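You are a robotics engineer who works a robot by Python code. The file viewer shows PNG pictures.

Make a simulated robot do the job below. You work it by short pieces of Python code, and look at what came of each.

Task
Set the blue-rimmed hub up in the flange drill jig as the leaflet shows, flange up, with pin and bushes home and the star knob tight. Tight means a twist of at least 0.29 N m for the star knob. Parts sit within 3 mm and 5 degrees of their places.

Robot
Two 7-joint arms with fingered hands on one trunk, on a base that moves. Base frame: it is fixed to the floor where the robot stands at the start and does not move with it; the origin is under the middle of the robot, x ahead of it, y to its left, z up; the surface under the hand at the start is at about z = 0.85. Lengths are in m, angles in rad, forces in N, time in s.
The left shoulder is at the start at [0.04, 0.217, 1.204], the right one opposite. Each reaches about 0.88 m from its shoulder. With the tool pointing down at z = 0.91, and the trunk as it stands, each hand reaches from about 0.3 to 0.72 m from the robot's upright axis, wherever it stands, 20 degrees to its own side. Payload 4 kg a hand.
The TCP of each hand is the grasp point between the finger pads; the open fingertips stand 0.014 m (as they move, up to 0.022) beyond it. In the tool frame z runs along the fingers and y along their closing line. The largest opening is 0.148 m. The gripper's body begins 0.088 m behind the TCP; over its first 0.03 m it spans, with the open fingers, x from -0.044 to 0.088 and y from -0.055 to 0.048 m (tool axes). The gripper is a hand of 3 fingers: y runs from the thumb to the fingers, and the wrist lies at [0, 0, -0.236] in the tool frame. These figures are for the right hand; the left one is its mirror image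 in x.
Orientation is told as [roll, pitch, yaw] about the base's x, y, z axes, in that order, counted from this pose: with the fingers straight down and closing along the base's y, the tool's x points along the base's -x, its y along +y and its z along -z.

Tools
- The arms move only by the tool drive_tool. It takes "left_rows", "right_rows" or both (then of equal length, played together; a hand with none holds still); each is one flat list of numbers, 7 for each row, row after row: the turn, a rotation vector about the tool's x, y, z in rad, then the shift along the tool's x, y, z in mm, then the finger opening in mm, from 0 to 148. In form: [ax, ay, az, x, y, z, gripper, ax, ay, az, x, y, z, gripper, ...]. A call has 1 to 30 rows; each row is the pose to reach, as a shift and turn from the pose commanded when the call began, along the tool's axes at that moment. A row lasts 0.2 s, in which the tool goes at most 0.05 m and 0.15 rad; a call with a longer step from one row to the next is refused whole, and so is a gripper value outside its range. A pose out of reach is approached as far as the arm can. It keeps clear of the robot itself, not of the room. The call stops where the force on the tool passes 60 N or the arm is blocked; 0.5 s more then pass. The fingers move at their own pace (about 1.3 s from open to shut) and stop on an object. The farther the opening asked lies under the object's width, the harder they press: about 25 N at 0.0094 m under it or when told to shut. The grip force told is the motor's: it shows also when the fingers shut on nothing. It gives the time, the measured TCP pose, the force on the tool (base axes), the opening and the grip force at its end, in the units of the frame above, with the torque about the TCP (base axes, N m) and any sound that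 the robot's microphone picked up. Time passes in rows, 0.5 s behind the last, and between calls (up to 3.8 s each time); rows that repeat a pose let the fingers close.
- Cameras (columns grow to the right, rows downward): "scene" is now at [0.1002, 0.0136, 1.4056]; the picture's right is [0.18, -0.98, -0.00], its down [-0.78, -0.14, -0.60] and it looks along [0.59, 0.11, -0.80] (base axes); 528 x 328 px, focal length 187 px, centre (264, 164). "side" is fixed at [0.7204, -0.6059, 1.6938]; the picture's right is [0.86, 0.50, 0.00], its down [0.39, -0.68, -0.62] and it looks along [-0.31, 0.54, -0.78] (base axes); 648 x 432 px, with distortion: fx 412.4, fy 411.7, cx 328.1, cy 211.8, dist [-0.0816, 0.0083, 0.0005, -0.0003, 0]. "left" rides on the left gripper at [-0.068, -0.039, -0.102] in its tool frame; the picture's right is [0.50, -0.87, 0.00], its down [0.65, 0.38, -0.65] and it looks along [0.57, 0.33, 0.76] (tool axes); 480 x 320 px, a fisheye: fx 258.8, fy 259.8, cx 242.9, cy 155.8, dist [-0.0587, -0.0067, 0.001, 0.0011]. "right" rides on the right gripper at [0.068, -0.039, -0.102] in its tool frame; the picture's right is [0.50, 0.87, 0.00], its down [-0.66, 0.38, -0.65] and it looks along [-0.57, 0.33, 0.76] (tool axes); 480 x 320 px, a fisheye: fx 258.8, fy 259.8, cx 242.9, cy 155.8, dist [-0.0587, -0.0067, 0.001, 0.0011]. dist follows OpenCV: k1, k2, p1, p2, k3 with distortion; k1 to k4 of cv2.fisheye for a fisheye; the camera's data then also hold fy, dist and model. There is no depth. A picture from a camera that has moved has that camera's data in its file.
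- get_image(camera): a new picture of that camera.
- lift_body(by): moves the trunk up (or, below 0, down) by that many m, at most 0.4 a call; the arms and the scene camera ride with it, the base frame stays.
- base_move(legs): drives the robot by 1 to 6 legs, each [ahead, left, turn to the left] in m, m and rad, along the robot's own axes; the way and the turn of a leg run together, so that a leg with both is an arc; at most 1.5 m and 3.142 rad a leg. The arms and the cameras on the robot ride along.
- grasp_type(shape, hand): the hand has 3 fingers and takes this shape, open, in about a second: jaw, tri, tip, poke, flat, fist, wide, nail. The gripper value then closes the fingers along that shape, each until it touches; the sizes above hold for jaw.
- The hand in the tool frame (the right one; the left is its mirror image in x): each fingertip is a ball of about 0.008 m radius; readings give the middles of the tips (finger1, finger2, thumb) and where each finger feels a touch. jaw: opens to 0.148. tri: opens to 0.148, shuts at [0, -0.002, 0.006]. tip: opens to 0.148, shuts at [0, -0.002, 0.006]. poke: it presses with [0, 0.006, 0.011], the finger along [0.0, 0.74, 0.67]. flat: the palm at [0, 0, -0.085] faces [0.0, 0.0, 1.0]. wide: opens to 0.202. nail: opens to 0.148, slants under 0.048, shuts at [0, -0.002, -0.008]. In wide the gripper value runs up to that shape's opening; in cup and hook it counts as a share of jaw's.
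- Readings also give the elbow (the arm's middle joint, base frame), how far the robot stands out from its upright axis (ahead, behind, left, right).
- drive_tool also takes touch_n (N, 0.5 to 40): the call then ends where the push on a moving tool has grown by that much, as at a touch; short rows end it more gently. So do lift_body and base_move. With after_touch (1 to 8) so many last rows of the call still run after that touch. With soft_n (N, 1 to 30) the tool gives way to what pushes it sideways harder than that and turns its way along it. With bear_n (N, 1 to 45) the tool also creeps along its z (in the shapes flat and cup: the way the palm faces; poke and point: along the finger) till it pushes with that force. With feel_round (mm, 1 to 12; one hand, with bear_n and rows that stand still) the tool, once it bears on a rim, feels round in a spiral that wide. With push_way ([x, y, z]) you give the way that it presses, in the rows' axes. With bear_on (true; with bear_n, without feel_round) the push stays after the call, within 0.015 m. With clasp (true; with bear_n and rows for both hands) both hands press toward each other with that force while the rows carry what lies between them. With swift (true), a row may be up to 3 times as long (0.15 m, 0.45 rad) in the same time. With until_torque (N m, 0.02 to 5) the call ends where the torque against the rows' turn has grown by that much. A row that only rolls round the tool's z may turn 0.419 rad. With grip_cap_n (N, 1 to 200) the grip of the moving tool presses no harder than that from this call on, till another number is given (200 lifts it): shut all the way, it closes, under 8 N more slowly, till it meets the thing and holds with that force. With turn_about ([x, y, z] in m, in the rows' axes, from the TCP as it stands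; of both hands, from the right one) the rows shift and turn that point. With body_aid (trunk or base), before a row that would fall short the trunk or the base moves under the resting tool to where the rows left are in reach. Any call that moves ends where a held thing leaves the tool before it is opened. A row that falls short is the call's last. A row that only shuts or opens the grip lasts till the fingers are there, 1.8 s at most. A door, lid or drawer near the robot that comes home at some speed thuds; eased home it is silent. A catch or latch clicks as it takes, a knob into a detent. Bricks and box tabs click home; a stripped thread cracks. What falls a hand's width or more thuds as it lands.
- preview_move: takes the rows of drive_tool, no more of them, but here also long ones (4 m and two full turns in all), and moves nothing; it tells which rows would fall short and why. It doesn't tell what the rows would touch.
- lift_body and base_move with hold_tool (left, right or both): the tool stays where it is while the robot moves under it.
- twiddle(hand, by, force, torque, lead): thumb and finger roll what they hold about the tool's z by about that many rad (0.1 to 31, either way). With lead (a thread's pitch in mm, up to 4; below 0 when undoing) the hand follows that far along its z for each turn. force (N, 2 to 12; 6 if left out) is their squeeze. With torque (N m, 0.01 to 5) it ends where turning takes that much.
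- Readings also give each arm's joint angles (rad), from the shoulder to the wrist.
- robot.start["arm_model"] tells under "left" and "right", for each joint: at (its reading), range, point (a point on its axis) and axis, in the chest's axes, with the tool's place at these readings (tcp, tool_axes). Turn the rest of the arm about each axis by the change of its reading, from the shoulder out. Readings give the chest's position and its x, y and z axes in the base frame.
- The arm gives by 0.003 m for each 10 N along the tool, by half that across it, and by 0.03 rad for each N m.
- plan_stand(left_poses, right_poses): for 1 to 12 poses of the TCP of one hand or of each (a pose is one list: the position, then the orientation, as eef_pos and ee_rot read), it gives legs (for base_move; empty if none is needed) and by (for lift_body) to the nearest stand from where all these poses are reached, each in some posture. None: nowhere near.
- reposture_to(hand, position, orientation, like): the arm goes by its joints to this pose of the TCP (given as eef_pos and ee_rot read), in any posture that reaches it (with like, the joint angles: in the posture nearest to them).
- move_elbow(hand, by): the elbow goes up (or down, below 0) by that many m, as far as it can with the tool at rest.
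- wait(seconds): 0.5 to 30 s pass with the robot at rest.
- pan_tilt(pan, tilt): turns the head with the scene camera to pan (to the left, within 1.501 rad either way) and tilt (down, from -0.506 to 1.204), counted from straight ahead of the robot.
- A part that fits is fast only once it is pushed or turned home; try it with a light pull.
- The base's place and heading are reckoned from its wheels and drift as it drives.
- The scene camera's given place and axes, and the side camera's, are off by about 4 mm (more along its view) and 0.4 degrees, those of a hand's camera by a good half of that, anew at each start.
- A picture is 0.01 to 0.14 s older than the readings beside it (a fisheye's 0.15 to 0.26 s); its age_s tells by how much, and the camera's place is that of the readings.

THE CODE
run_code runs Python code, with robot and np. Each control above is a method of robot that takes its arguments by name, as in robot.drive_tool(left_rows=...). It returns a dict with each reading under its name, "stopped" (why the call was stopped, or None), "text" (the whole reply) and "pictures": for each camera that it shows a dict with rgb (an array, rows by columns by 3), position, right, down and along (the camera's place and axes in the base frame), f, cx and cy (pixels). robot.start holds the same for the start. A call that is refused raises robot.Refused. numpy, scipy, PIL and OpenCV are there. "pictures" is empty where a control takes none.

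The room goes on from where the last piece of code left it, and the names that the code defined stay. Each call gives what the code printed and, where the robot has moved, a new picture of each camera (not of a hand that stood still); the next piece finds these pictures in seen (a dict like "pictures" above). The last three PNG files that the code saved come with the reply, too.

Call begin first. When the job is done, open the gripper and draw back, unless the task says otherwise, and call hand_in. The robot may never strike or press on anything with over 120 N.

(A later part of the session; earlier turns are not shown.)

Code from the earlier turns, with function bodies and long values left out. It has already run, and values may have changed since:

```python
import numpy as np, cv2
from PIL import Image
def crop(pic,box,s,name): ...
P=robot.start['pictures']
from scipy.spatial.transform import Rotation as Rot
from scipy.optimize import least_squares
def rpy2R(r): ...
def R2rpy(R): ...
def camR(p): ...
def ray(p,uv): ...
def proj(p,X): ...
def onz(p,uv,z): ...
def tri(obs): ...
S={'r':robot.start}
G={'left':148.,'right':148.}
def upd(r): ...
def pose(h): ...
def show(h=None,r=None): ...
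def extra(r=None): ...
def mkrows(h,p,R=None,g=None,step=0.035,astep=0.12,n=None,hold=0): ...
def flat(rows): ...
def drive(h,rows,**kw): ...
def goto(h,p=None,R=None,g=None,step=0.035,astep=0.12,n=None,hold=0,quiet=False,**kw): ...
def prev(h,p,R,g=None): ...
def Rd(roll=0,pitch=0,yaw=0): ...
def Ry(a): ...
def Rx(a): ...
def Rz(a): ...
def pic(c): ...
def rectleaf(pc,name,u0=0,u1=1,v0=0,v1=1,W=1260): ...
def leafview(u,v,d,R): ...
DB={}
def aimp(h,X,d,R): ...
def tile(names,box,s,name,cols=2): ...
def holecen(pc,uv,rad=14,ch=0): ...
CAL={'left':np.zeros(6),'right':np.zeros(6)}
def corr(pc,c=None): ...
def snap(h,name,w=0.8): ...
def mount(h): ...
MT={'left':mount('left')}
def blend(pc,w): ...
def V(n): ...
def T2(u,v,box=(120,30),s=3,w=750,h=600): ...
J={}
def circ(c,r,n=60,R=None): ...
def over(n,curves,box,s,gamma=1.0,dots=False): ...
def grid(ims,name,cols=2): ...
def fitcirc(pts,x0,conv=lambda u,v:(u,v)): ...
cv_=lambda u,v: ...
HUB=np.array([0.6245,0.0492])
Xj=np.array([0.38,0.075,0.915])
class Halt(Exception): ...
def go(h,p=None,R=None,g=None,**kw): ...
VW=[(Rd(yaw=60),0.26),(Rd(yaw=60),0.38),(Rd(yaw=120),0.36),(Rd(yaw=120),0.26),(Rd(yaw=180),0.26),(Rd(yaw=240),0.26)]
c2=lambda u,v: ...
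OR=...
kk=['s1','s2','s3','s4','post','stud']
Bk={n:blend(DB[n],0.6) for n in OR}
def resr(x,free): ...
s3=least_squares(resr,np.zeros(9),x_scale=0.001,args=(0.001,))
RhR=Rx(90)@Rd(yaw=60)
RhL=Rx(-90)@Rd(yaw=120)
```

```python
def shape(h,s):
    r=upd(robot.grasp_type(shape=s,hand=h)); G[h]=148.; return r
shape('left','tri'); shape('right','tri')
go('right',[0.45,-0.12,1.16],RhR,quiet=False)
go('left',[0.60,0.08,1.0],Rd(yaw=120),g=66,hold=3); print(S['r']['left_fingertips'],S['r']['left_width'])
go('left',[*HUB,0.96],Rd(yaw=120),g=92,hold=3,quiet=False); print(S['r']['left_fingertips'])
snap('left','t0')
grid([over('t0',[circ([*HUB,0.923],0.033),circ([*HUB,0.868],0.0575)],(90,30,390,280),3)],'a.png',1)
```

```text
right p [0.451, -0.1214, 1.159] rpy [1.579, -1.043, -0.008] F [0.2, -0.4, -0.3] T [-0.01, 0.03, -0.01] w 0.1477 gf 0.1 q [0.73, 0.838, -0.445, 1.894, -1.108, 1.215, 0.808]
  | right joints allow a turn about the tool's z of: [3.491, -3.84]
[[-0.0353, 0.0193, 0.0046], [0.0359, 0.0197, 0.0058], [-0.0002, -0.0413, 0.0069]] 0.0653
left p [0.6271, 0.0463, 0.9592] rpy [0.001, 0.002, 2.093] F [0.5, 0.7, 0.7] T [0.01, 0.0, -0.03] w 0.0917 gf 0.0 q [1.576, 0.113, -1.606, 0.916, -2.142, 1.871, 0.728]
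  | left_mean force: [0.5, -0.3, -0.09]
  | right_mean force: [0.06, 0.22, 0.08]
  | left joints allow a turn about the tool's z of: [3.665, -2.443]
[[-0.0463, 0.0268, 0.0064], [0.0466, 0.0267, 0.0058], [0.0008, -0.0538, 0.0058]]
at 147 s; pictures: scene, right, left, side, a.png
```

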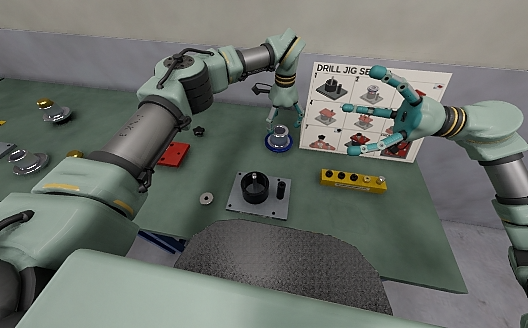

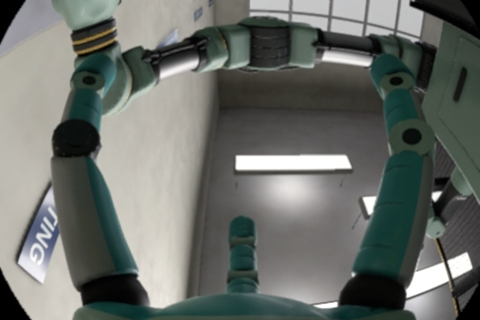

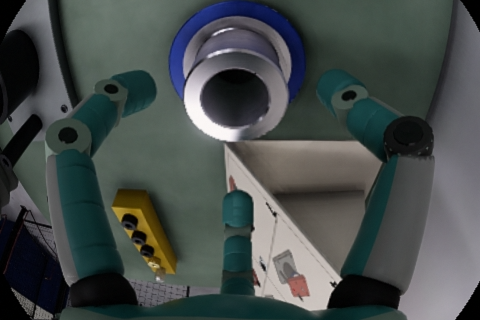

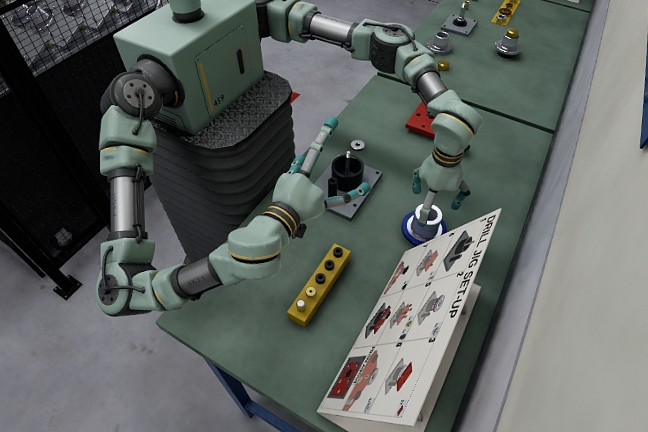

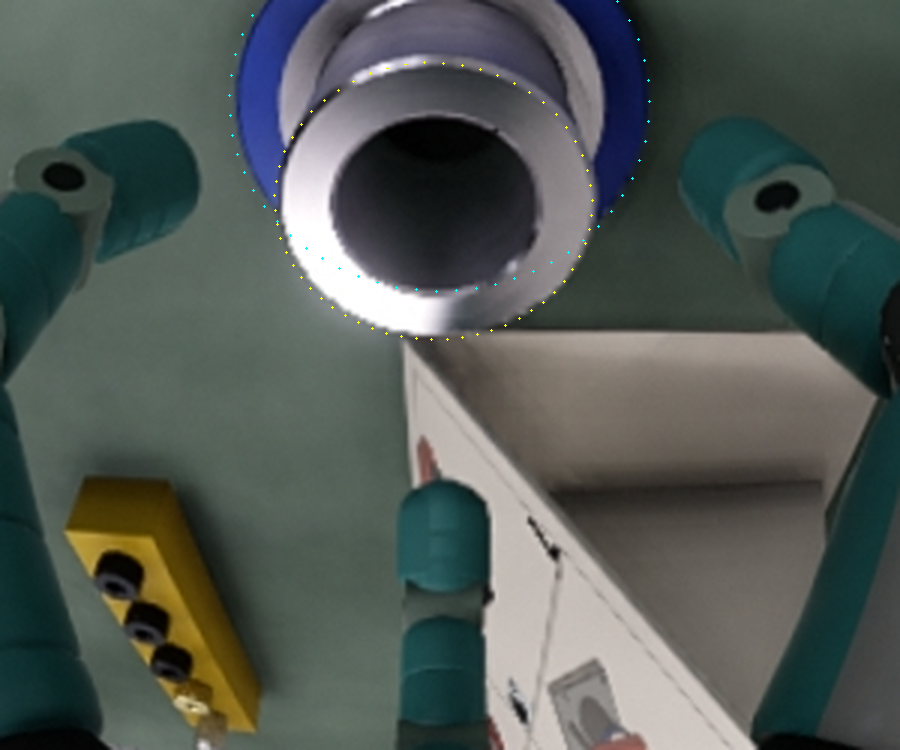

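```python
def est(h,w=0.6,store='_'):
    pc=snap(h,store,w); q=blend(pc,0.6); t,Rm=MT[h]; R=camR(q)@Rm.T; return q['position']-R@t,R
def rel(h,dp=(0,0,0),dR=None,g=None,n=1,hold=0,Rc=None,**kw):
    # shift dp in base axes, turn dR (base-axes rotvec), from the commanded pose
    if Rc is None: Rc=pose(h)[1]
    if g is None: g=G[h]
    d=Rc.T@np.array(dp,float)*1000; rv=np.zeros(3) if dR is None else Rc.T@np.array(dR,float)
    n=int(max(n,np.ceil(np.linalg.norm(d)/40),np.ceil(np.linalg.norm(rv)/0.14)))
    rows=[list(rv*i/n)+list(d*i/n)+[g] for i in range(1,n+1)]; rows+=[rows[-1]]*hold
    return drive(h,rows,**kw)
def fine(h,p,R,it=1):
    for i in range(it):
        pe,Re=est(h); rel(h,np.array(p)-pe,Rot.from_matrix(R@Re.T).as_rotvec())
    pe,Re=est(h); print(h,'fine err mm',(pe-p)*1000,'deg',np.degrees(Rot.from_matrix(Re@R.T).as_rotvec())); return pe,Re
fine('left',[*HUB,0.94],Rd(yaw=120))
rel('left',[0,0,-0.049],n=5,touch_n=4); show('left'); extra()
fine('left',[*HUB,0.891],Rd(yaw=120))
```

```text
left fine err mm [-1.1668  0.1415  0.7122] deg [-0.178   0.0258 -0.1787]
left p [0.6218, 0.0485, 0.893] rpy [0.002, 0.003, 2.091] F [-0.1, -0.5, -0.5] T [-0.02, 0.0, 0.02] w 0.0918 gf 0.1 q [1.464, 0.115, -1.609, 0.916, -2.169, 1.759, 0.782]
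  | left joints allow a turn about the tool's z of: [3.84, -2.443]
left fine err mm [ 1.2618 -0.4686 -0.1063] deg [0.003  0.0551 0.3075]
at 153 s; pictures: scene, left, side
```

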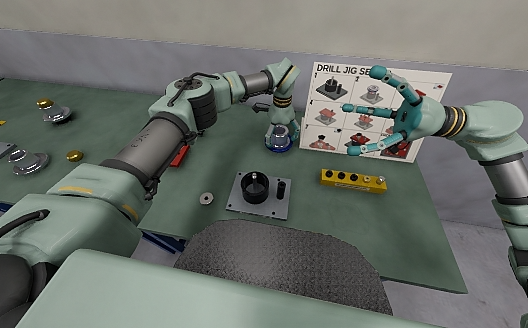

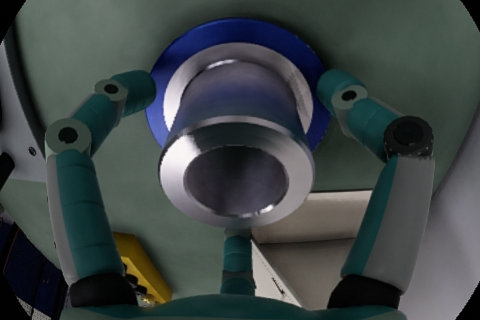

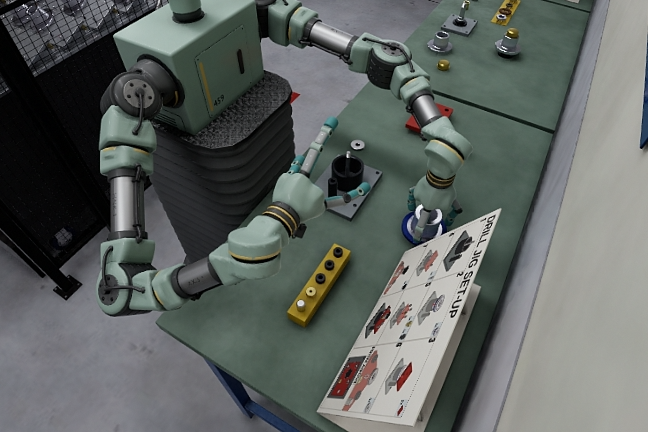

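```python
def grip(h,g,hold=2,**kw):
    r=rel(h,g=g,hold=hold,**kw); show(h); print('  tips',r[h+'_fingertips']); extra(); return r
def wt(h,s=1.0):
    r=upd(robot.wait(seconds=s)); print(h,'p',r[h+'_eef_pos'],'meanF',r[h+'_mean force'],'T',r[h+'_torque'],'w',r[h+'_width'],'gf',r[h+'_gripper_force']); return np.array(r[h+'_mean force'])
grip('left',72); grip('left',50); snap('left','g0')
rel('left',[0,0,0.012],n=3); wt('left'); extra(); snap('left','g1')
tile(['g0','g1'],(120,0,360,260),3,'a.png')
```

```text
left p [0.6259, 0.0488, 0.8905] rpy [0.0, -0.001, 2.1] F [-0.6, -0.1, 0.7] T [0.01, 0.0, 0.02] w 0.072 gf 0.0 q [1.459, 0.108, -1.609, 0.892, -2.168, 1.756, 0.777]
  tips [[-0.0363, 0.0216, 0.0055], [0.0376, 0.0207, 0.006], [0.0003, -0.0443, 0.0063]]
  | left_mean force: [0.15, 0.0, -0.01]
  | right_mean force: [0.05, 0.19, 0.13]
  | left joints allow a turn about the tool's z of: [3.84, -2.443]
left p [0.6245, 0.0508, 0.89] rpy [0.003, 0.0, 2.101] F [0.0, 0.5, -0.5] T [0.01, 0.02, 0.06] w 0.062 gf 24.6 q [1.459, 0.108, -1.609, 0.892, -2.168, 1.756, 0.777]
  tips [[-0.032, 0.0182, 0.0038], [0.0332, 0.0193, 0.0049], [-0.0003, -0.0379, 0.0054]]
  | left_mean force: [0.18, -0.04, -0.02]
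  | left_touch: [[-0.0288, 0.0164, 0.0043], [0.029, 0.0171, 0.005], [0.0, -0.0332, 0.0049]]
  | right_mean force: [0.01, -0.11, -0.03]
  | left joints allow a turn about the tool's z of: [3.84, -2.443]
left p [0.626, 0.0509, 0.9044] meanF [-0.02, -0.11, -17.38] T [0.02, -0.02, 0.01] w 0.062 gf 25.3
  | left_mean force: [-0.02, -0.11, -17.38]
  | left_touch: [[-0.0297, 0.0158, 0.0053], [0.0295, 0.0172, 0.0049], [0.0006, -0.0329, 0.0049]]
  | right_mean force: [-0.23, 0.02, -0.13]
at 160 s; pictures: scene, left, side, a.png
```

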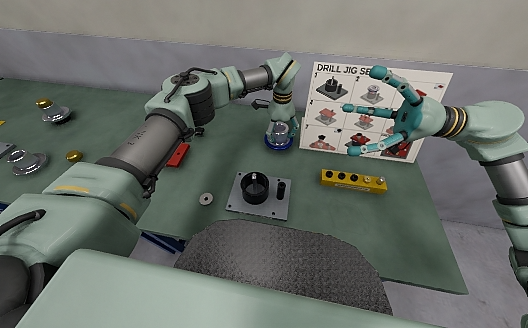

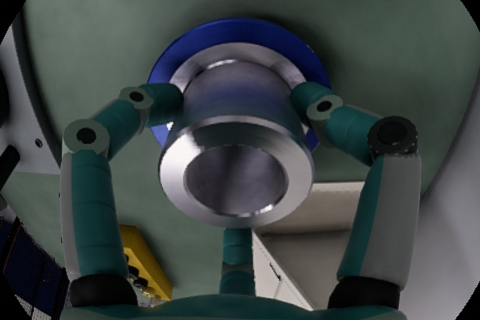

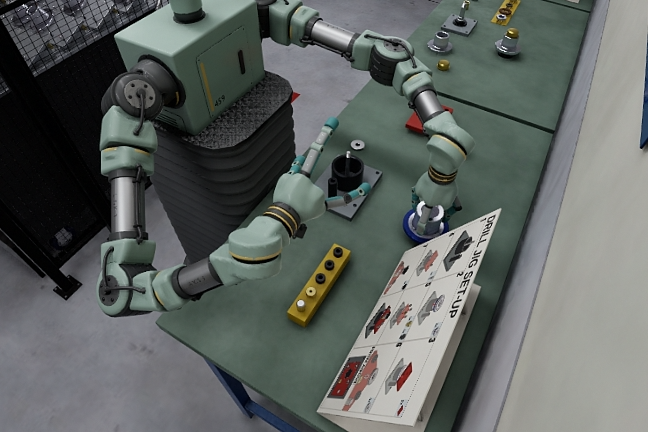

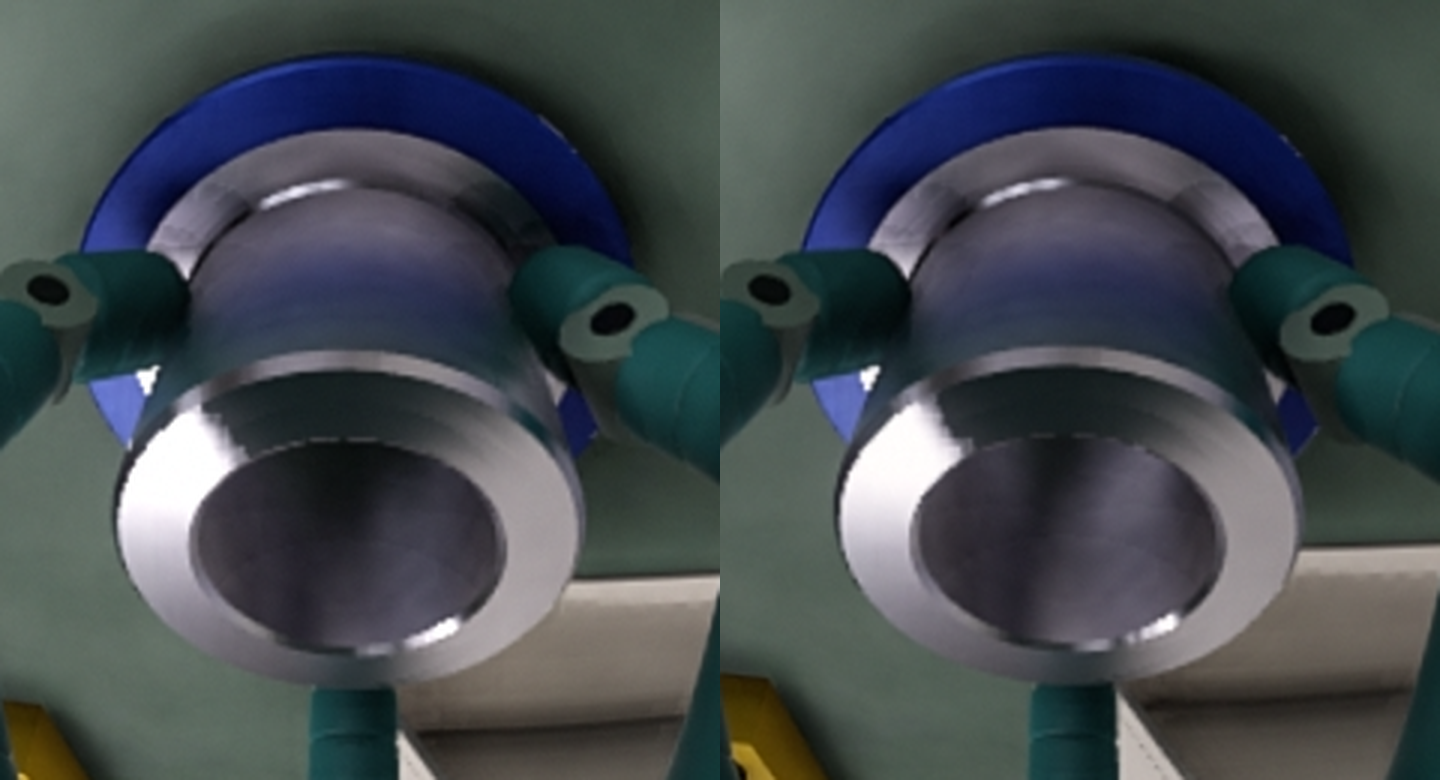

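```python
go('left',[0.6245,0.06,0.95],Rd(yaw=120),step=0.015)
go('left',[0.54,0.20,0.95],Rd(yaw=120),step=0.02); snap('left','g2'); wt('left')
go('left',[0.54,0.20,0.97],Rx(-25)@Rd(yaw=120),step=0.02,astep=0.06); snap('left','g3'); wt('left'); print(S['r']['left_fingertips'])
go('left',[0.53,0.20,0.99],Rx(-45)@Rd(yaw=120),step=0.02,astep=0.06); snap('left','g4'); wt('left'); print(S['r']['left_fingertips']); show('left'); print(S['r']['left_elbow'])
tile(['g1','g2','g3','g4'],(120,0,360,260),2,'a.png')
```

```text
left p [0.5397, 0.2039, 0.9498] meanF [0.1, 0.08, -17.59] T [-0.02, 0.01, -0.04] w 0.0618 gf 25.1
left p [0.5391, 0.1982, 0.9689] meanF [-0.42, -0.11, -17.53] T [0.23, 0.02, -0.01] w 0.061 gf 25.3
[[-0.0334, 0.0189, 0.0062], [0.0332, 0.0173, 0.006], [-0.0003, -0.0379, 0.0054]]
left p [0.5302, 0.1994, 0.9903] meanF [0.33, -0.1, -17.75] T [0.42, 0.01, 0.0] w 0.061 gf 25.4
[[-0.0329, 0.0182, 0.006], [0.0318, 0.0176, 0.0057], [-0.0001, -0.0387, 0.0049]]
left p [0.5302, 0.1994, 0.9903] rpy [0.46, 0.662, 2.254] F [-0.4, 0.1, -17.8] T [0.42, 0.01, 0.0] w 0.061 gf 25.4 q [1.203, 0.908, -1.122, 1.538, -1.581, 1.532, 0.583]
[0.2751, 0.4876, 1.1259]
at 175 s; pictures: scene, left, side, a.png
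```

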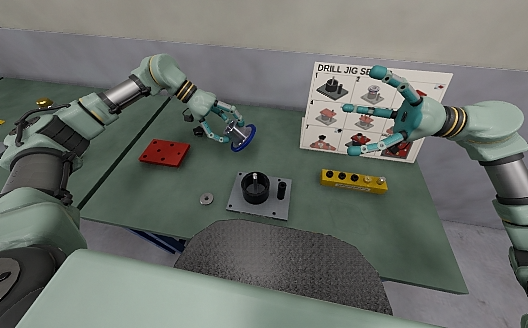

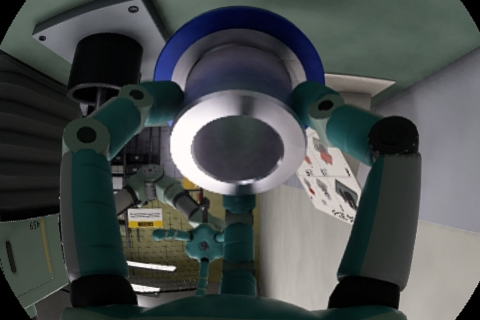

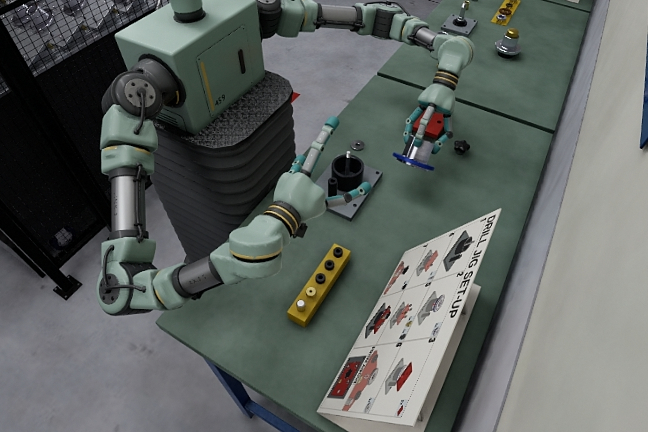

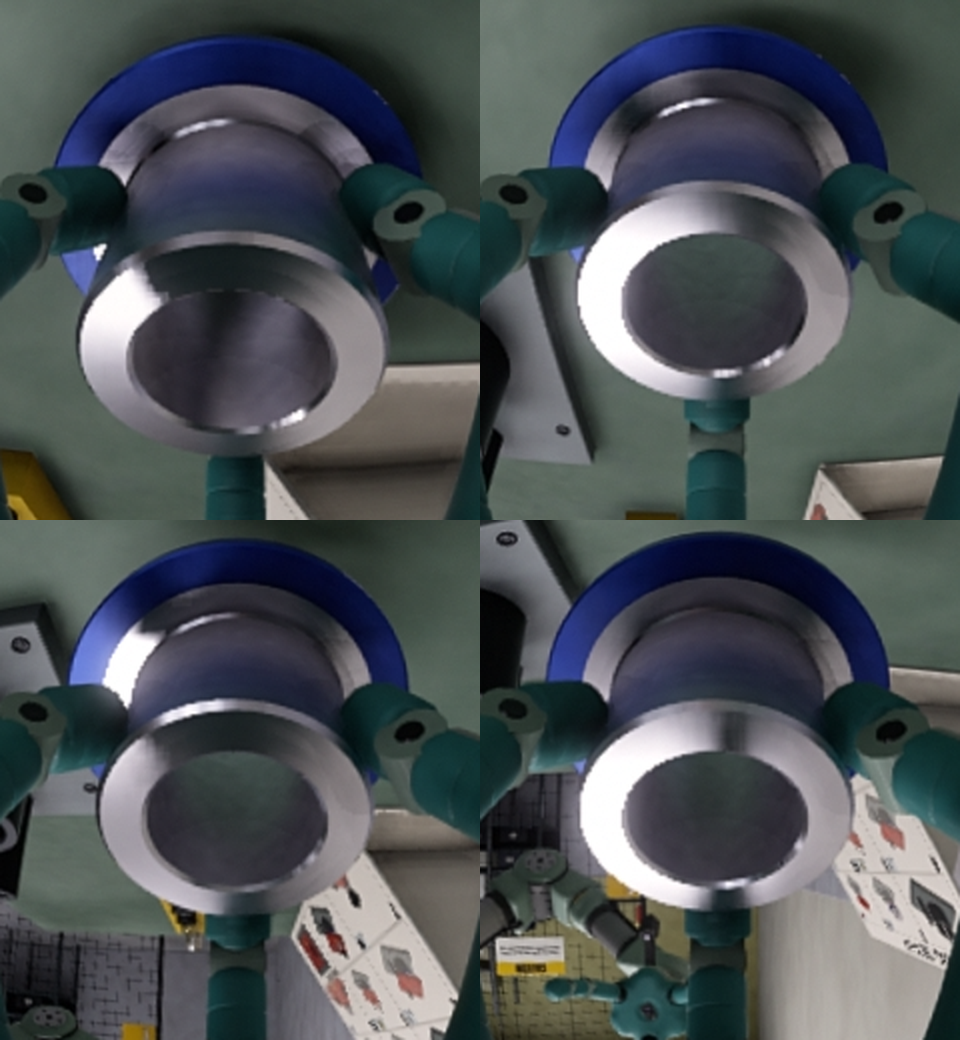

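```python
def toolcam(n):
    pc=DB[n]; t,Rm=MT[pc['cam']]; q=dict(pc); q['position']=t; q['right'],q['down'],q['along']=Rm.T; return corr(q)
def dirv(a,b): v=np.array([a,b,1.]); return v/np.linalg.norm(v)
def onplane(pc,uv,c,nrm):
    o,d=ray(pc,uv); return o+d*((c-o)@nrm)/(d@nrm)
def hubfit(n,sets,x0):
    pc=toolcam(n)
    def f(x):
        a=dirv(x[3],x[4]); r=[]
        for dz,rad,L in sets:
            c=x[:3]+a*dz
            for uv in L: r.append(np.linalg.norm(onplane(pc,uv,c,a)-c)-rad)
        return r
    s=least_squares(f,x0,x_scale=[.001]*3+[.02]*2); return s.x,np.abs(s.fun).max()*1000
c3=lambda L:[T2(u,v,(120,0),2,480,520) for u,v in L]
M={'g1':([(126,360),(338,360),(232,291),(232,437)],[(232,85),(130,133),(335,133)],[(232,35),(100,88),(372,90)]),
'g2':([(621,302),(808,302),(715,233),(715,380)],[(718,68),(620,112),(812,112)],[(718,26),(590,78),(846,80)]),
'g3':([(141,820),(329,820),(235,750),(235,896)],[(238,584),(140,628),(333,628)],[(238,540),(108,593),(368,596)]),
'g4':([(621,820),(810,820),(716,749),(716,896)],[(718,577),(616,624),(816,624)],[(718,532),(586,587),(850,588)])}
for n,(b,rg,f_) in M.items():
    print(n,hubfit(n,[(0,0.0219,c3(b)),(0.055,0.0445,c3(rg))],[0,0,-0.03,0,0]))
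```

```text
g1 (array([ 0.0008,  0.0001, -0.0311,  0.0237,  0.034 ]), np.float64(1.7874352139076595))
g2 (array([ 0.0002, -0.0006, -0.0132,  0.0326,  0.0272]), np.float64(1.4213486139260794))
g3 (array([-0.0003, -0.001 , -0.0127,  0.0219,  0.0201]), np.float64(1.3520965979824593))
g4 (array([-0.0014, -0.0019, -0.0142,  0.0006,  0.0144]), np.float64(1.5107648272390666))
at 175 s; pictures: none, as the robot has not moved
```

```python
def smooth(h,dp=(0,0,0),dR=(0,0,0),about=None,n=30,g=None,hold=0,**kw):
    # base-axes shift and turn (about a base point riding with the tool), cosine timing
    p0,Rc=pose(h); g=G[h] if g is None else g
    c=p0 if about is None else np.array(about); rows=[]
    for i in range(1,n+1):
        s=(1-np.cos(np.pi*i/n))/2
        Q=Rot.from_rotvec(np.array(dR,float)*s); p=c+np.array(dp)*s+Q.apply(p0-c)
        rows.append(list(Rc.T@(np.array(dR,float)*s))+list(Rc.T@(p-p0)*1000)+[g])
    rows+=[rows[-1]]*hold
    r=drive(h,rows,**kw)
    if (r['stopped'] and not kw.get('touch_n')) or 'out of reach' in r['text']:
        show(h); extra(); raise Halt('move did not finish')
    return r
def sgo(h,p=None,R=None,n=30,**kw):
    p0,Rc=pose(h)
    return smooth(h,np.zeros(3) if p is None else np.array(p)-p0,np.zeros(3) if R is None else Rot.from_matrix(R@Rc.T).as_rotvec(),n=n,**kw)
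smooth('left',[0.01,0.03,-0.043],n=25); show('left'); snap('left','g5')
p0,Rc=pose('left'); edge=p0+Rc[:,2]*0.056+np.array([0,.707,-.707])*0.0575; print(edge)
smooth('left',[0,0,0],Rot.from_matrix(Rd(yaw=120)@Rc.T).as_rotvec(),about=edge,n=30); show('left'); snap('left','g6')
tile(['g4','g5','g6'],(120,0,360,260),2,'a.png',3)
```

```text
left p [0.5412, 0.2293, 0.9473] rpy [0.46, 0.662, 2.254] F [1.4, 0.6, -18.0] T [0.37, 0.01, -0.01] w 0.0609 gf 25.1 q [1.147, 0.906, -1.141, 1.407, -1.562, 1.534, 0.415]
[0.541  0.2304 0.8671]
left p [0.5402, 0.1713, 0.9225] rpy [0.005, -0.001, 2.093] F [0.3, -0.3, -17.9] T [-0.04, -0.03, 0.0] w 0.0609 gf 24.4 q [1.499, 0.578, -1.59, 1.585, -2.208, 1.826, 0.956]
at 189 s; pictures: scene, left, side, a.png
```

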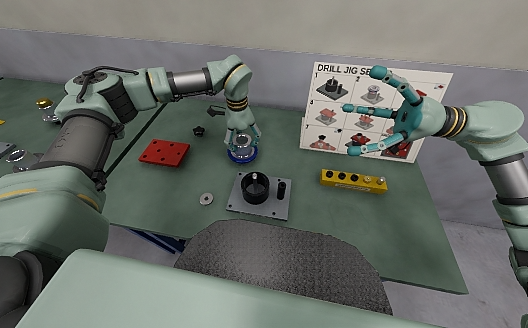

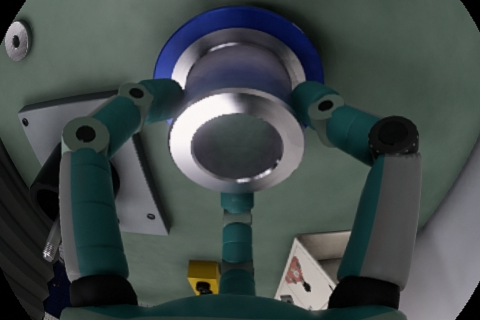

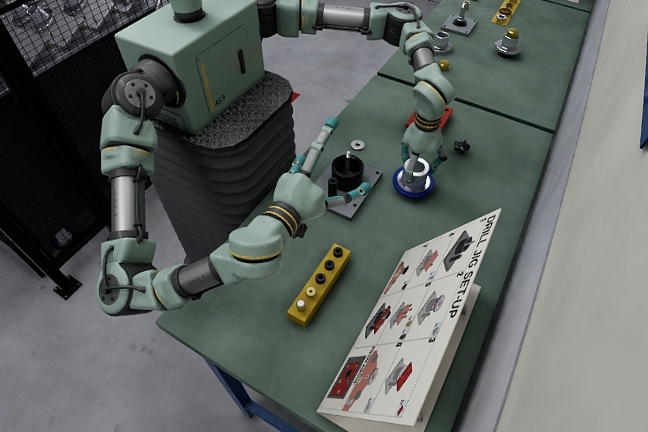

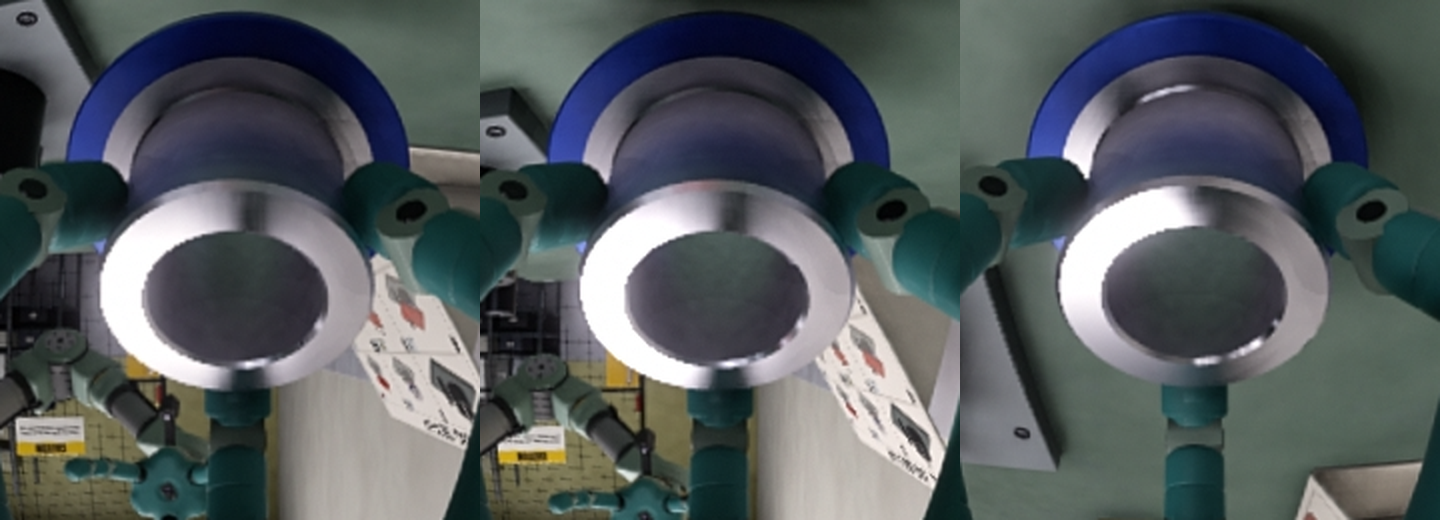

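```python
rel('left',[0,0,-0.022],n=14,touch_n=5); show('left'); extra(); wt('left',0.5)
for i in range(7):
    r=rel('left',[0,0,-0.002],n=2,hold=2); print(r['left_eef_pos'],r['left_mean force'],r['left_width'],r['left_gripper_force'],r['stopped'])
    if r['left_mean force'][2]>35: break
snap('left','g7'); tile(['g6','g7'],(120,0,360,260),2,'a.png',2)
```

```text
left p [0.5408, 0.1737, 0.9134] rpy [0.005, 0.001, 2.093] F [-0.3, -0.4, -15.1] T [-0.1, -0.02, 0.01] w 0.0615 gf 24.9 q [1.482, 0.579, -1.59, 1.581, -2.213, 1.81, 0.96]
STOPPED: stopped in row 10 (left hand): the force on the tool changed by as much as was asked; the commanded pose now lies on the row's line, as far along as the tool got
  | left_touch: [[-0.0307, 0.0146, 0.006], [0.0267, 0.0166, 0.0048], [0.0003, -0.0342, 0.0057]]
  | left joints allow a turn about the tool's z of: [4.014, -2.443]
  | stopped in row 10 (left hand): the force on the tool changed by as much as was asked; the commanded pose now lies on the row's line, as far along as the tool got
left p [0.5407, 0.1737, 0.9135] meanF [0.66, 0.51, -15.51] T [-0.09, -0.01, 0.01] w 0.0615 gf 25.0
[0.5408, 0.1737, 0.9131] [0.09, 1.5, -12.74] 0.0614 25.0 None
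[0.5406, 0.1723, 0.9131] [-0.83, 2.28, -8.59] 0.0614 24.9 None
[0.5409, 0.174, 0.9115] [-0.64, 3.55, -5.54] 0.0619 25.0 None
[0.5409, 0.1743, 0.9111] [-0.16, 4.71, -3.03] 0.0622 24.7 None
[0.5419, 0.1744, 0.9122] [-2.12, 4.95, 0.94] 0.0619 25.6 None
[0.5418, 0.1744, 0.912] [-1.9, 4.92, 4.57] 0.0619 24.8 None
[0.5418, 0.1744, 0.9118] [-2.01, 5.23, 8.55] 0.0619 25.0 None
at 199 s; pictures: scene, left, side, a.png
```

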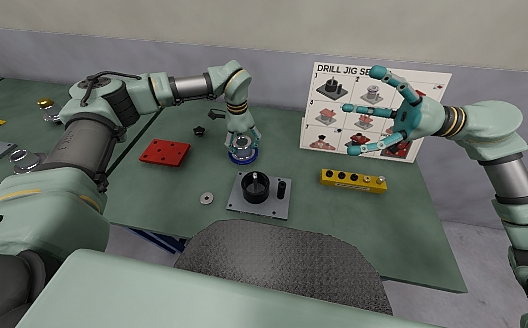

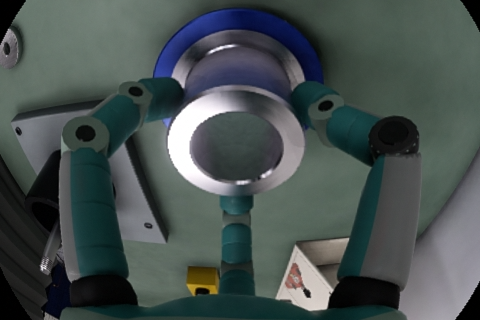

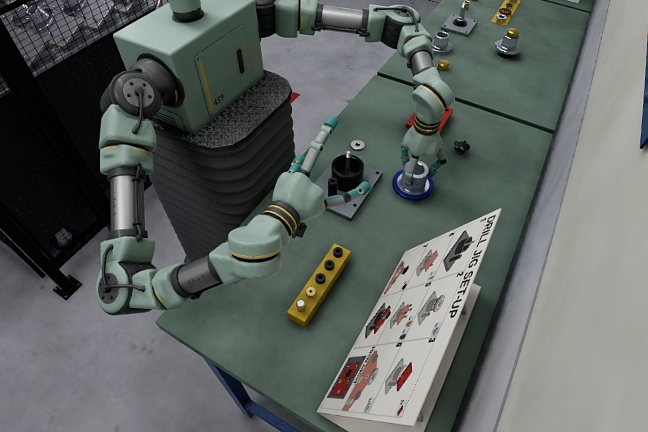

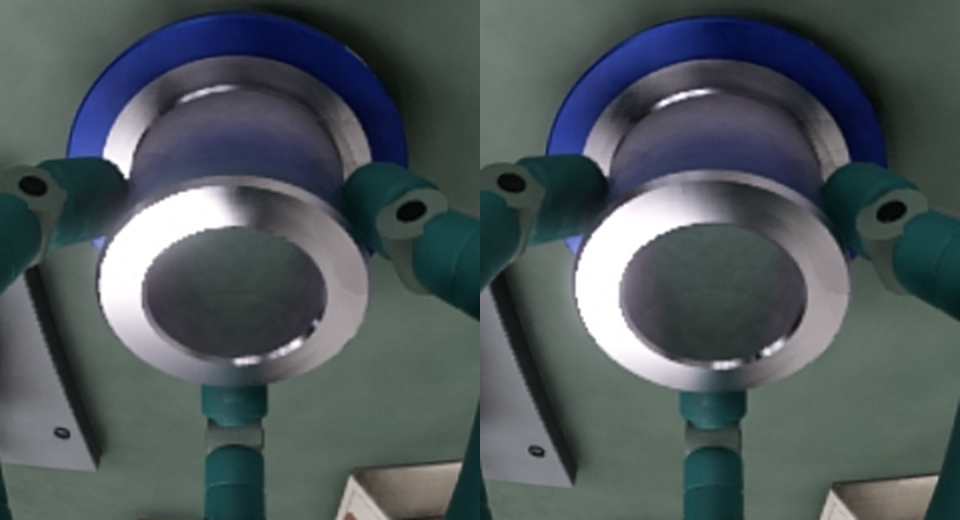

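```python
rel('left',[0,0,0.004],n=3,hold=2); show('left')
grip('left',66); grip('left',88); snap('left','g8')
def prevpath(h,W):
    p0,Rc=pose(h); rows=[]
    for p,R in W: rows.append(list(Rot.from_matrix(Rc.T@R).as_rotvec())+list(Rc.T@(np.array(p)-p0)*1000)+[G[h]])
    r=robot.preview_move(**{h+'_rows':flat(rows)}); print(r['text']); return r
def Lp(th,yaw=120): return Rx(-th)@Rd(yaw=yaw)
prevpath('left',[([0.54,0.2,0.95],Lp(25)),([0.53,0.2,1.0],Lp(50)),([0.52,0.2,1.06],Lp(70)),([0.5,0.2,1.12],Lp(90)),([0.49,0.18,1.19],Lp(112)),([0.47,0.15,1.25],Lp(135)),([0.46,0.12,1.29],Lp(157)),([0.45,0.1,1.32],Lp(179))])
prevpath('right',[([0.45,-0.1,1.25],Rx(60)@Rd(yaw=60)),([0.45,-0.05,1.35],Rx(30)@Rd(yaw=60)),([0.45,0.1,1.44],Rd(yaw=60)),([0.45,0.1,1.33],Rd(yaw=60))])
```

```text
left p [0.5418, 0.1744, 0.9121] rpy [0.006, 0.01, 2.092] F [-2.3, 4.8, 2.4] T [-0.21, 0.04, -0.04] w 0.0619 gf 25.2 q [1.473, 0.579, -1.588, 1.569, -2.211, 1.798, 0.953]
left p [0.5414, 0.1739, 0.9126] rpy [0.0, -0.001, 2.092] F [-0.4, 0.6, 1.8] T [-0.03, -0.02, 0.01] w 0.066 gf 0.1 q [1.48, 0.578, -1.595, 1.573, -2.215, 1.805, 0.955]
  tips [[-0.0349, 0.0202, 0.0043], [0.0359, 0.0191, 0.0056], [0.0001, -0.0408, 0.0045]]
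  | left_mean force: [0.37, 0.49, -2.19]
  | left_touch: [[-0.0293, 0.0158, 0.0049], [0.0284, 0.0151, 0.0058], [-0.0003, -0.0347, 0.0049]]
  | right_mean force: [-0.08, 0.13, 0.01]
  | left joints allow a turn about the tool's z of: [4.014, -2.443]
left p [0.5414, 0.1741, 0.9122] rpy [0.001, -0.001, 2.092] F [0.4, 0.4, -0.2] T [-0.01, 0.01, 0.03] w 0.0887 gf 0.0 q [1.478, 0.578, -1.595, 1.573, -2.215, 1.803, 0.955]
  tips [[-0.0449, 0.0262, 0.0059], [0.0456, 0.0269, 0.0059], [0.0002, -0.0514, 0.0067]]
  | left_mean force: [0.35, 0.05, 0.06]
  | right_mean force: [-0.01, 0.03, -0.31]
  | left joints allow a turn about the tool's z of: [4.014, -2.443]
every row is in reach
left fingertips at the last pose, as now bent (base frame): [[0.404, 0.074, 1.316], [0.449, 0.152, 1.318], [0.494, 0.074, 1.317]]
right hand would fall short: row 3, 4 (row 3: joint 6 at its end (1 is at the shoulder); short by 0.055 m and 0.157 rad; another posture of the arm reaches the last pose; with body_aid the robot looks for a place from which the rows are in reach)
right fingertips at the last pose, as now bent (base frame): [[0.379, 0.061, 1.324], [0.45, 0.184, 1.324], [0.521, 0.061, 1.324]]
at 206 s; pictures: scene, left, side
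```

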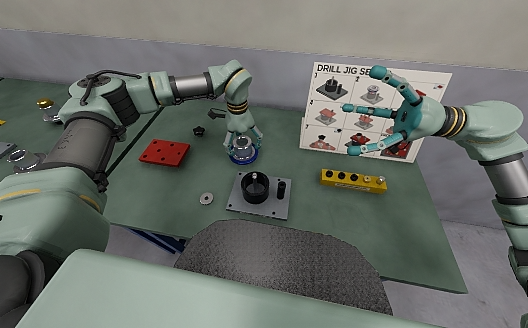

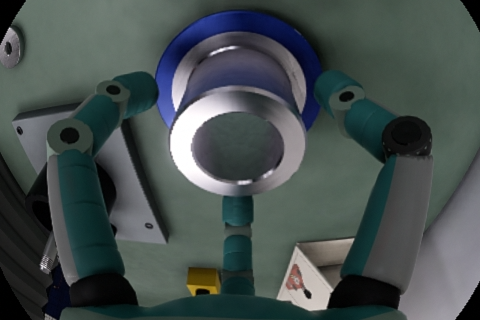

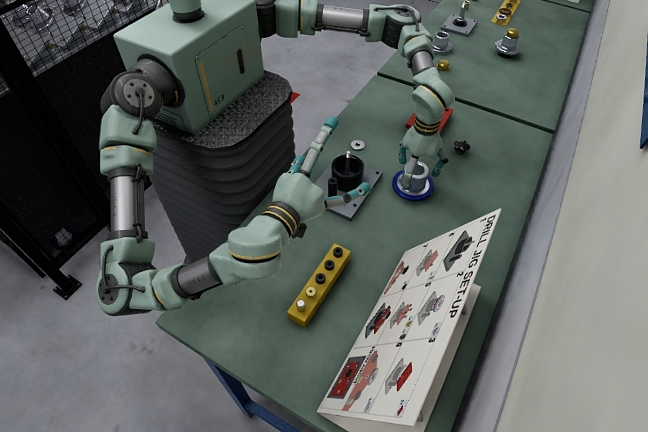

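```python
rel('left',[0,0,0.06],n=4)
go('right',[0.45,-0.16,1.27],Rx(40)@Rd(yaw=60),quiet=False)
WL=[([0.53,0.2,1.0],Lp(45)),([0.50,0.2,1.10],Lp(90)),([0.48,0.16,1.19],Lp(125)),([0.47,0.10,1.26],Lp(160))]
for p,R in WL:
    go('left',p,R); r=S['r']; print(r['left_eef_pos'],r['left_joint angles'],r['left_elbow'],r['chest position'])
a=Lp(160)[:,2]; print(a)
RhR=Rx(20)@Rd(yaw=120); print(RhR[:,2])
Hh=np.array([0.47,0.10,1.26])
prevpath('right',[(Hh+a*0.10+[0,-0.1,0],Rx(30)@Rd(yaw=90)),(Hh+a*0.10,RhR),(Hh+a*0.025,RhR)])
```

```text
right p [0.4508, -0.1577, 1.2708] rpy [0.399, -0.587, 0.919] F [0.8, -0.1, -0.4] T [-0.02, -0.02, 0.0] w 0.1477 gf 0.1 q [1.761, 0.81, -0.991, 1.653, -1.639, 2.032, 0.965]
  | right joints allow a turn about the tool's z of: [2.094, -3.84]
[0.5295, 0.1986, 1.0007] [1.223, 0.906, -1.122, 1.532, -1.578, 1.555, 0.585] [0.2778, 0.4861, 1.1313] [0.005, 0.0009, 1.2031]
[0.4993, 0.2025, 1.1003] [0.84, 0.953, -0.726, 1.501, -0.897, 1.464, 0.272] [0.2241, 0.5007, 1.0666] [0.0047, 0.0011, 1.2031]
[0.479, 0.159, 1.187] [0.597, 0.726, -0.471, 1.684, -0.475, 1.203, 0.223] [0.2196, 0.4499, 0.9875] [0.0048, -0.0001, 1.2029]
left p [0.4715, 0.1086, 1.2506] rpy [2.919, 0.382, -2.137] F [-0.9, 0.2, 0.4] T [-0.01, 0.03, -0.03] w 0.0887 gf 0.0 q [0.529, 0.293, -0.367, 1.765, -0.284, 1.018, 0.08]
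STOPPED: stopped in row 5 (left hand): the arm was blocked; the commanded pose is now the measured one
  | left joints allow a turn about the tool's z of: [3.665, -5.061]
  | the left forearm leant on something, up to 25 N
  | stops so far: 1
  | stopped in row 5 (left hand): the arm was blocked; the commanded pose is now the measured one
Traceback (most recent call last):
  File "code30", line 6, in <module>
    go('left',p,R); r=S['r']; print(r['left_eef_pos'],r['left_joint angles'],r['left_elbow'],r['chest position'])
    ~~^^^^^^^^^^^^
  File "code19", line 7, in go
    show(h); extra(); raise Halt('move did not finish')
                      ^^^^^^^^^^^^^^^^^^^^^^^^^^^^^^^^^
Halt: move did not finish
at 217 s; pictures: scene, right, left, side
```

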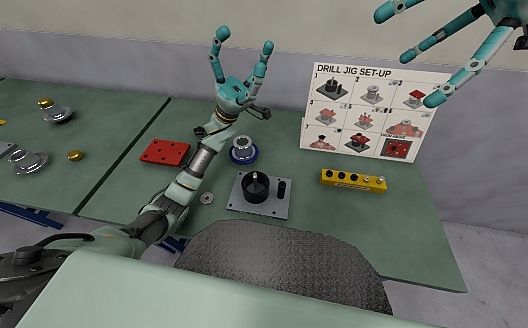

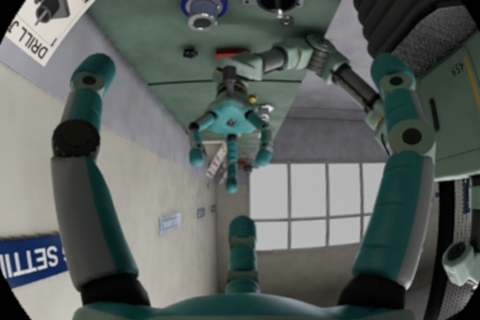

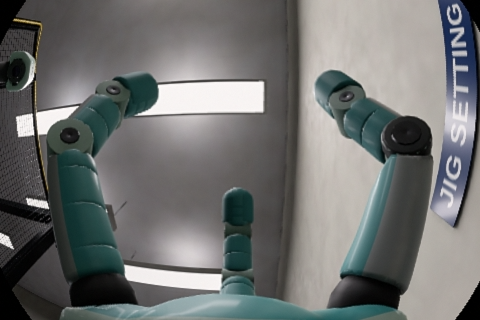

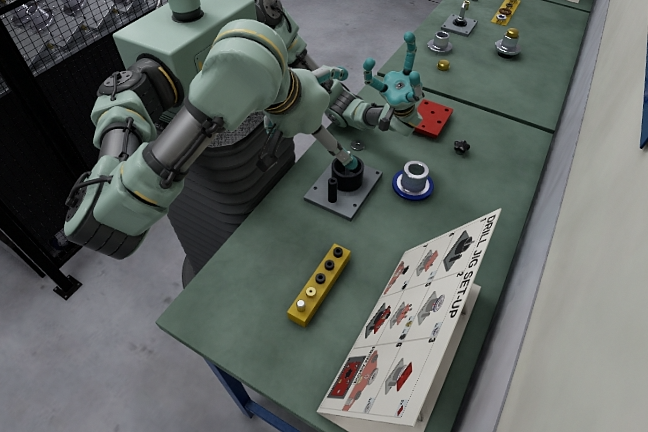

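```python
print(S['r']['left_elbow'])
r=upd(robot.move_elbow(hand='left',by=0.08)); show('left'); extra(); print(r['left_elbow'])
a=np.array(Image.fromarray(P['scene']['rgb']).crop((130,110,310,225)).resize((720,460),Image.LANCZOS))
b=np.array(Image.fromarray(pic('scene')['rgb']).crop((130,110,310,225)).resize((720,460),Image.LANCZOS))
grid([a,b],'a.png')
```

```text
[0.2414, 0.3122, 0.9142]
left p [0.4729, 0.1088, 1.2508] rpy [2.917, 0.382, -2.137] F [-0.2, 0.0, 0.8] T [-0.01, 0.0, -0.02] w 0.0887 gf 0.0 q [0.763, 0.592, -0.878, 1.77, 0.284, 1.185, -0.529]
  | the left forearm leant on something, up to 15 N
  | stops so far: 1
[0.2706, 0.3991, 0.9867]
at 218 s; pictures: scene, side, a.png
```

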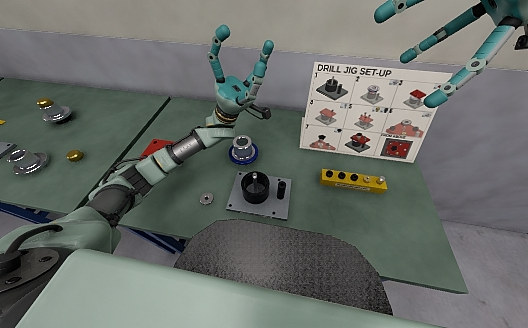

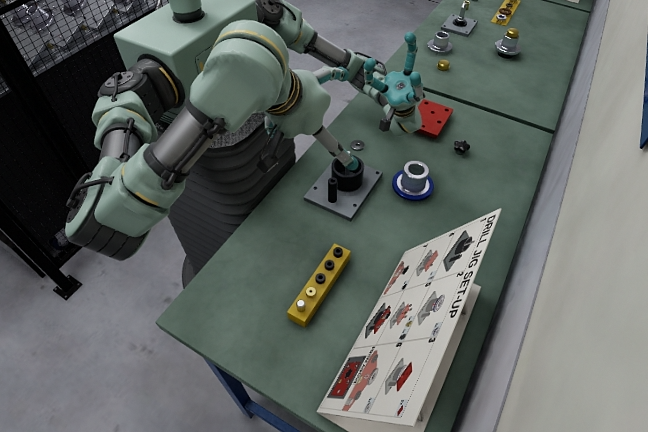

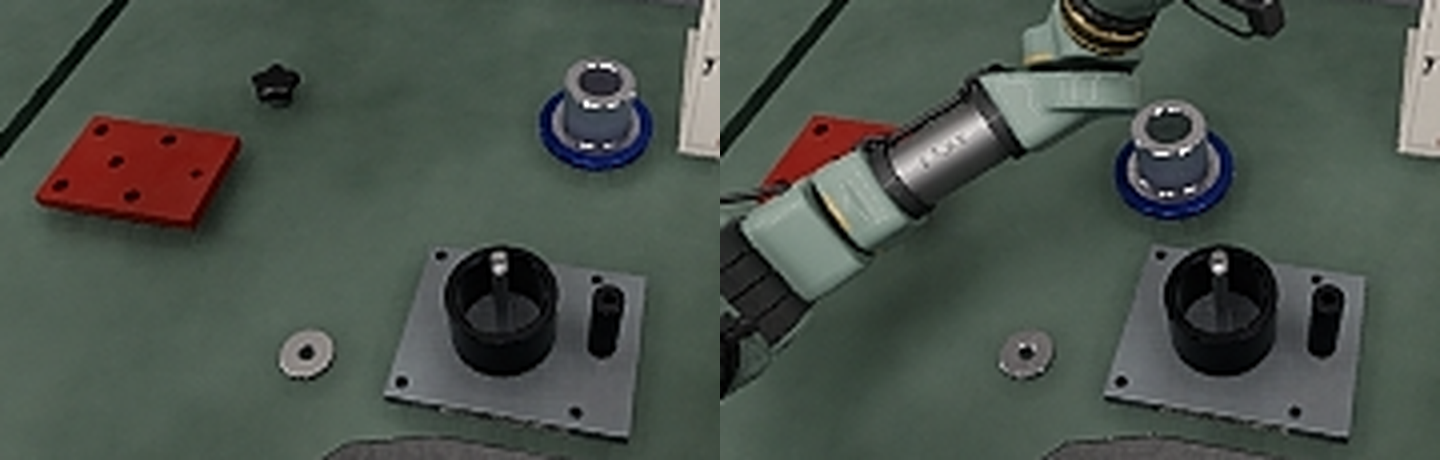

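```python
r=upd(robot.lift_body(by=0.12)); show(); extra(); print(r['left_elbow'],r['chest position'],r['trunk travel left (down, up)'])
Hh=np.array([0.47,0.10,1.34]); RL=Lp(155); a=RL[:,2]
RhR=Rx(25)@Rd(yaw=120); print(a,RhR[:,2])
go('left',Hh,RL,quiet=False); print(S['r']['left_elbow'])
prevpath('right',[(Hh+a*0.10+[0,-0.1,0],Rx(30)@Rd(yaw=90)),(Hh+a*0.10,RhR),(Hh+a*0.025,RhR)])
```

```text
left p [0.4732, 0.1076, 1.3697] rpy [2.917, 0.382, -2.139] F [0.6, 0.3, -0.9] T [-0.03, 0.0, -0.03] w 0.0887 gf 0.0 q [0.768, 0.595, -0.887, 1.772, 0.291, 1.187, -0.536]
right p [0.4507, -0.1583, 1.3909] rpy [0.4, -0.586, 0.919] F [-0.9, 0.6, -0.6] T [-0.01, 0.02, -0.02] w 0.1477 gf 0.0 q [1.759, 0.81, -0.988, 1.653, -1.642, 2.035, 0.967]
  | stops so far: 1
[0.2737, 0.4029, 1.1089] [0.0062, -0.0, 1.3224] [-0.495, 0.011]
[ 0.     -0.4226  0.9063] [ 0.      0.4226 -0.9063]
left p [0.4688, 0.1015, 1.341] rpy [2.905, 0.378, -2.132] F [0.4, 0.4, -0.2] T [0.01, -0.01, 0.01] w 0.0887 gf 0.0 q [0.714, 0.574, -0.895, 1.745, 0.232, 1.236, -0.564]
  | left joints allow a turn about the tool's z of: [3.491, -5.061]
  | stops so far: 1
[0.2655, 0.3976, 1.0929]
every row is in reach
right fingertips at the last pose, as now bent (base frame): [[0.47, 0.018, 1.323], [0.399, 0.129, 1.374], [0.541, 0.13, 1.375]]
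at 222 s; pictures: scene, right, left, side
```

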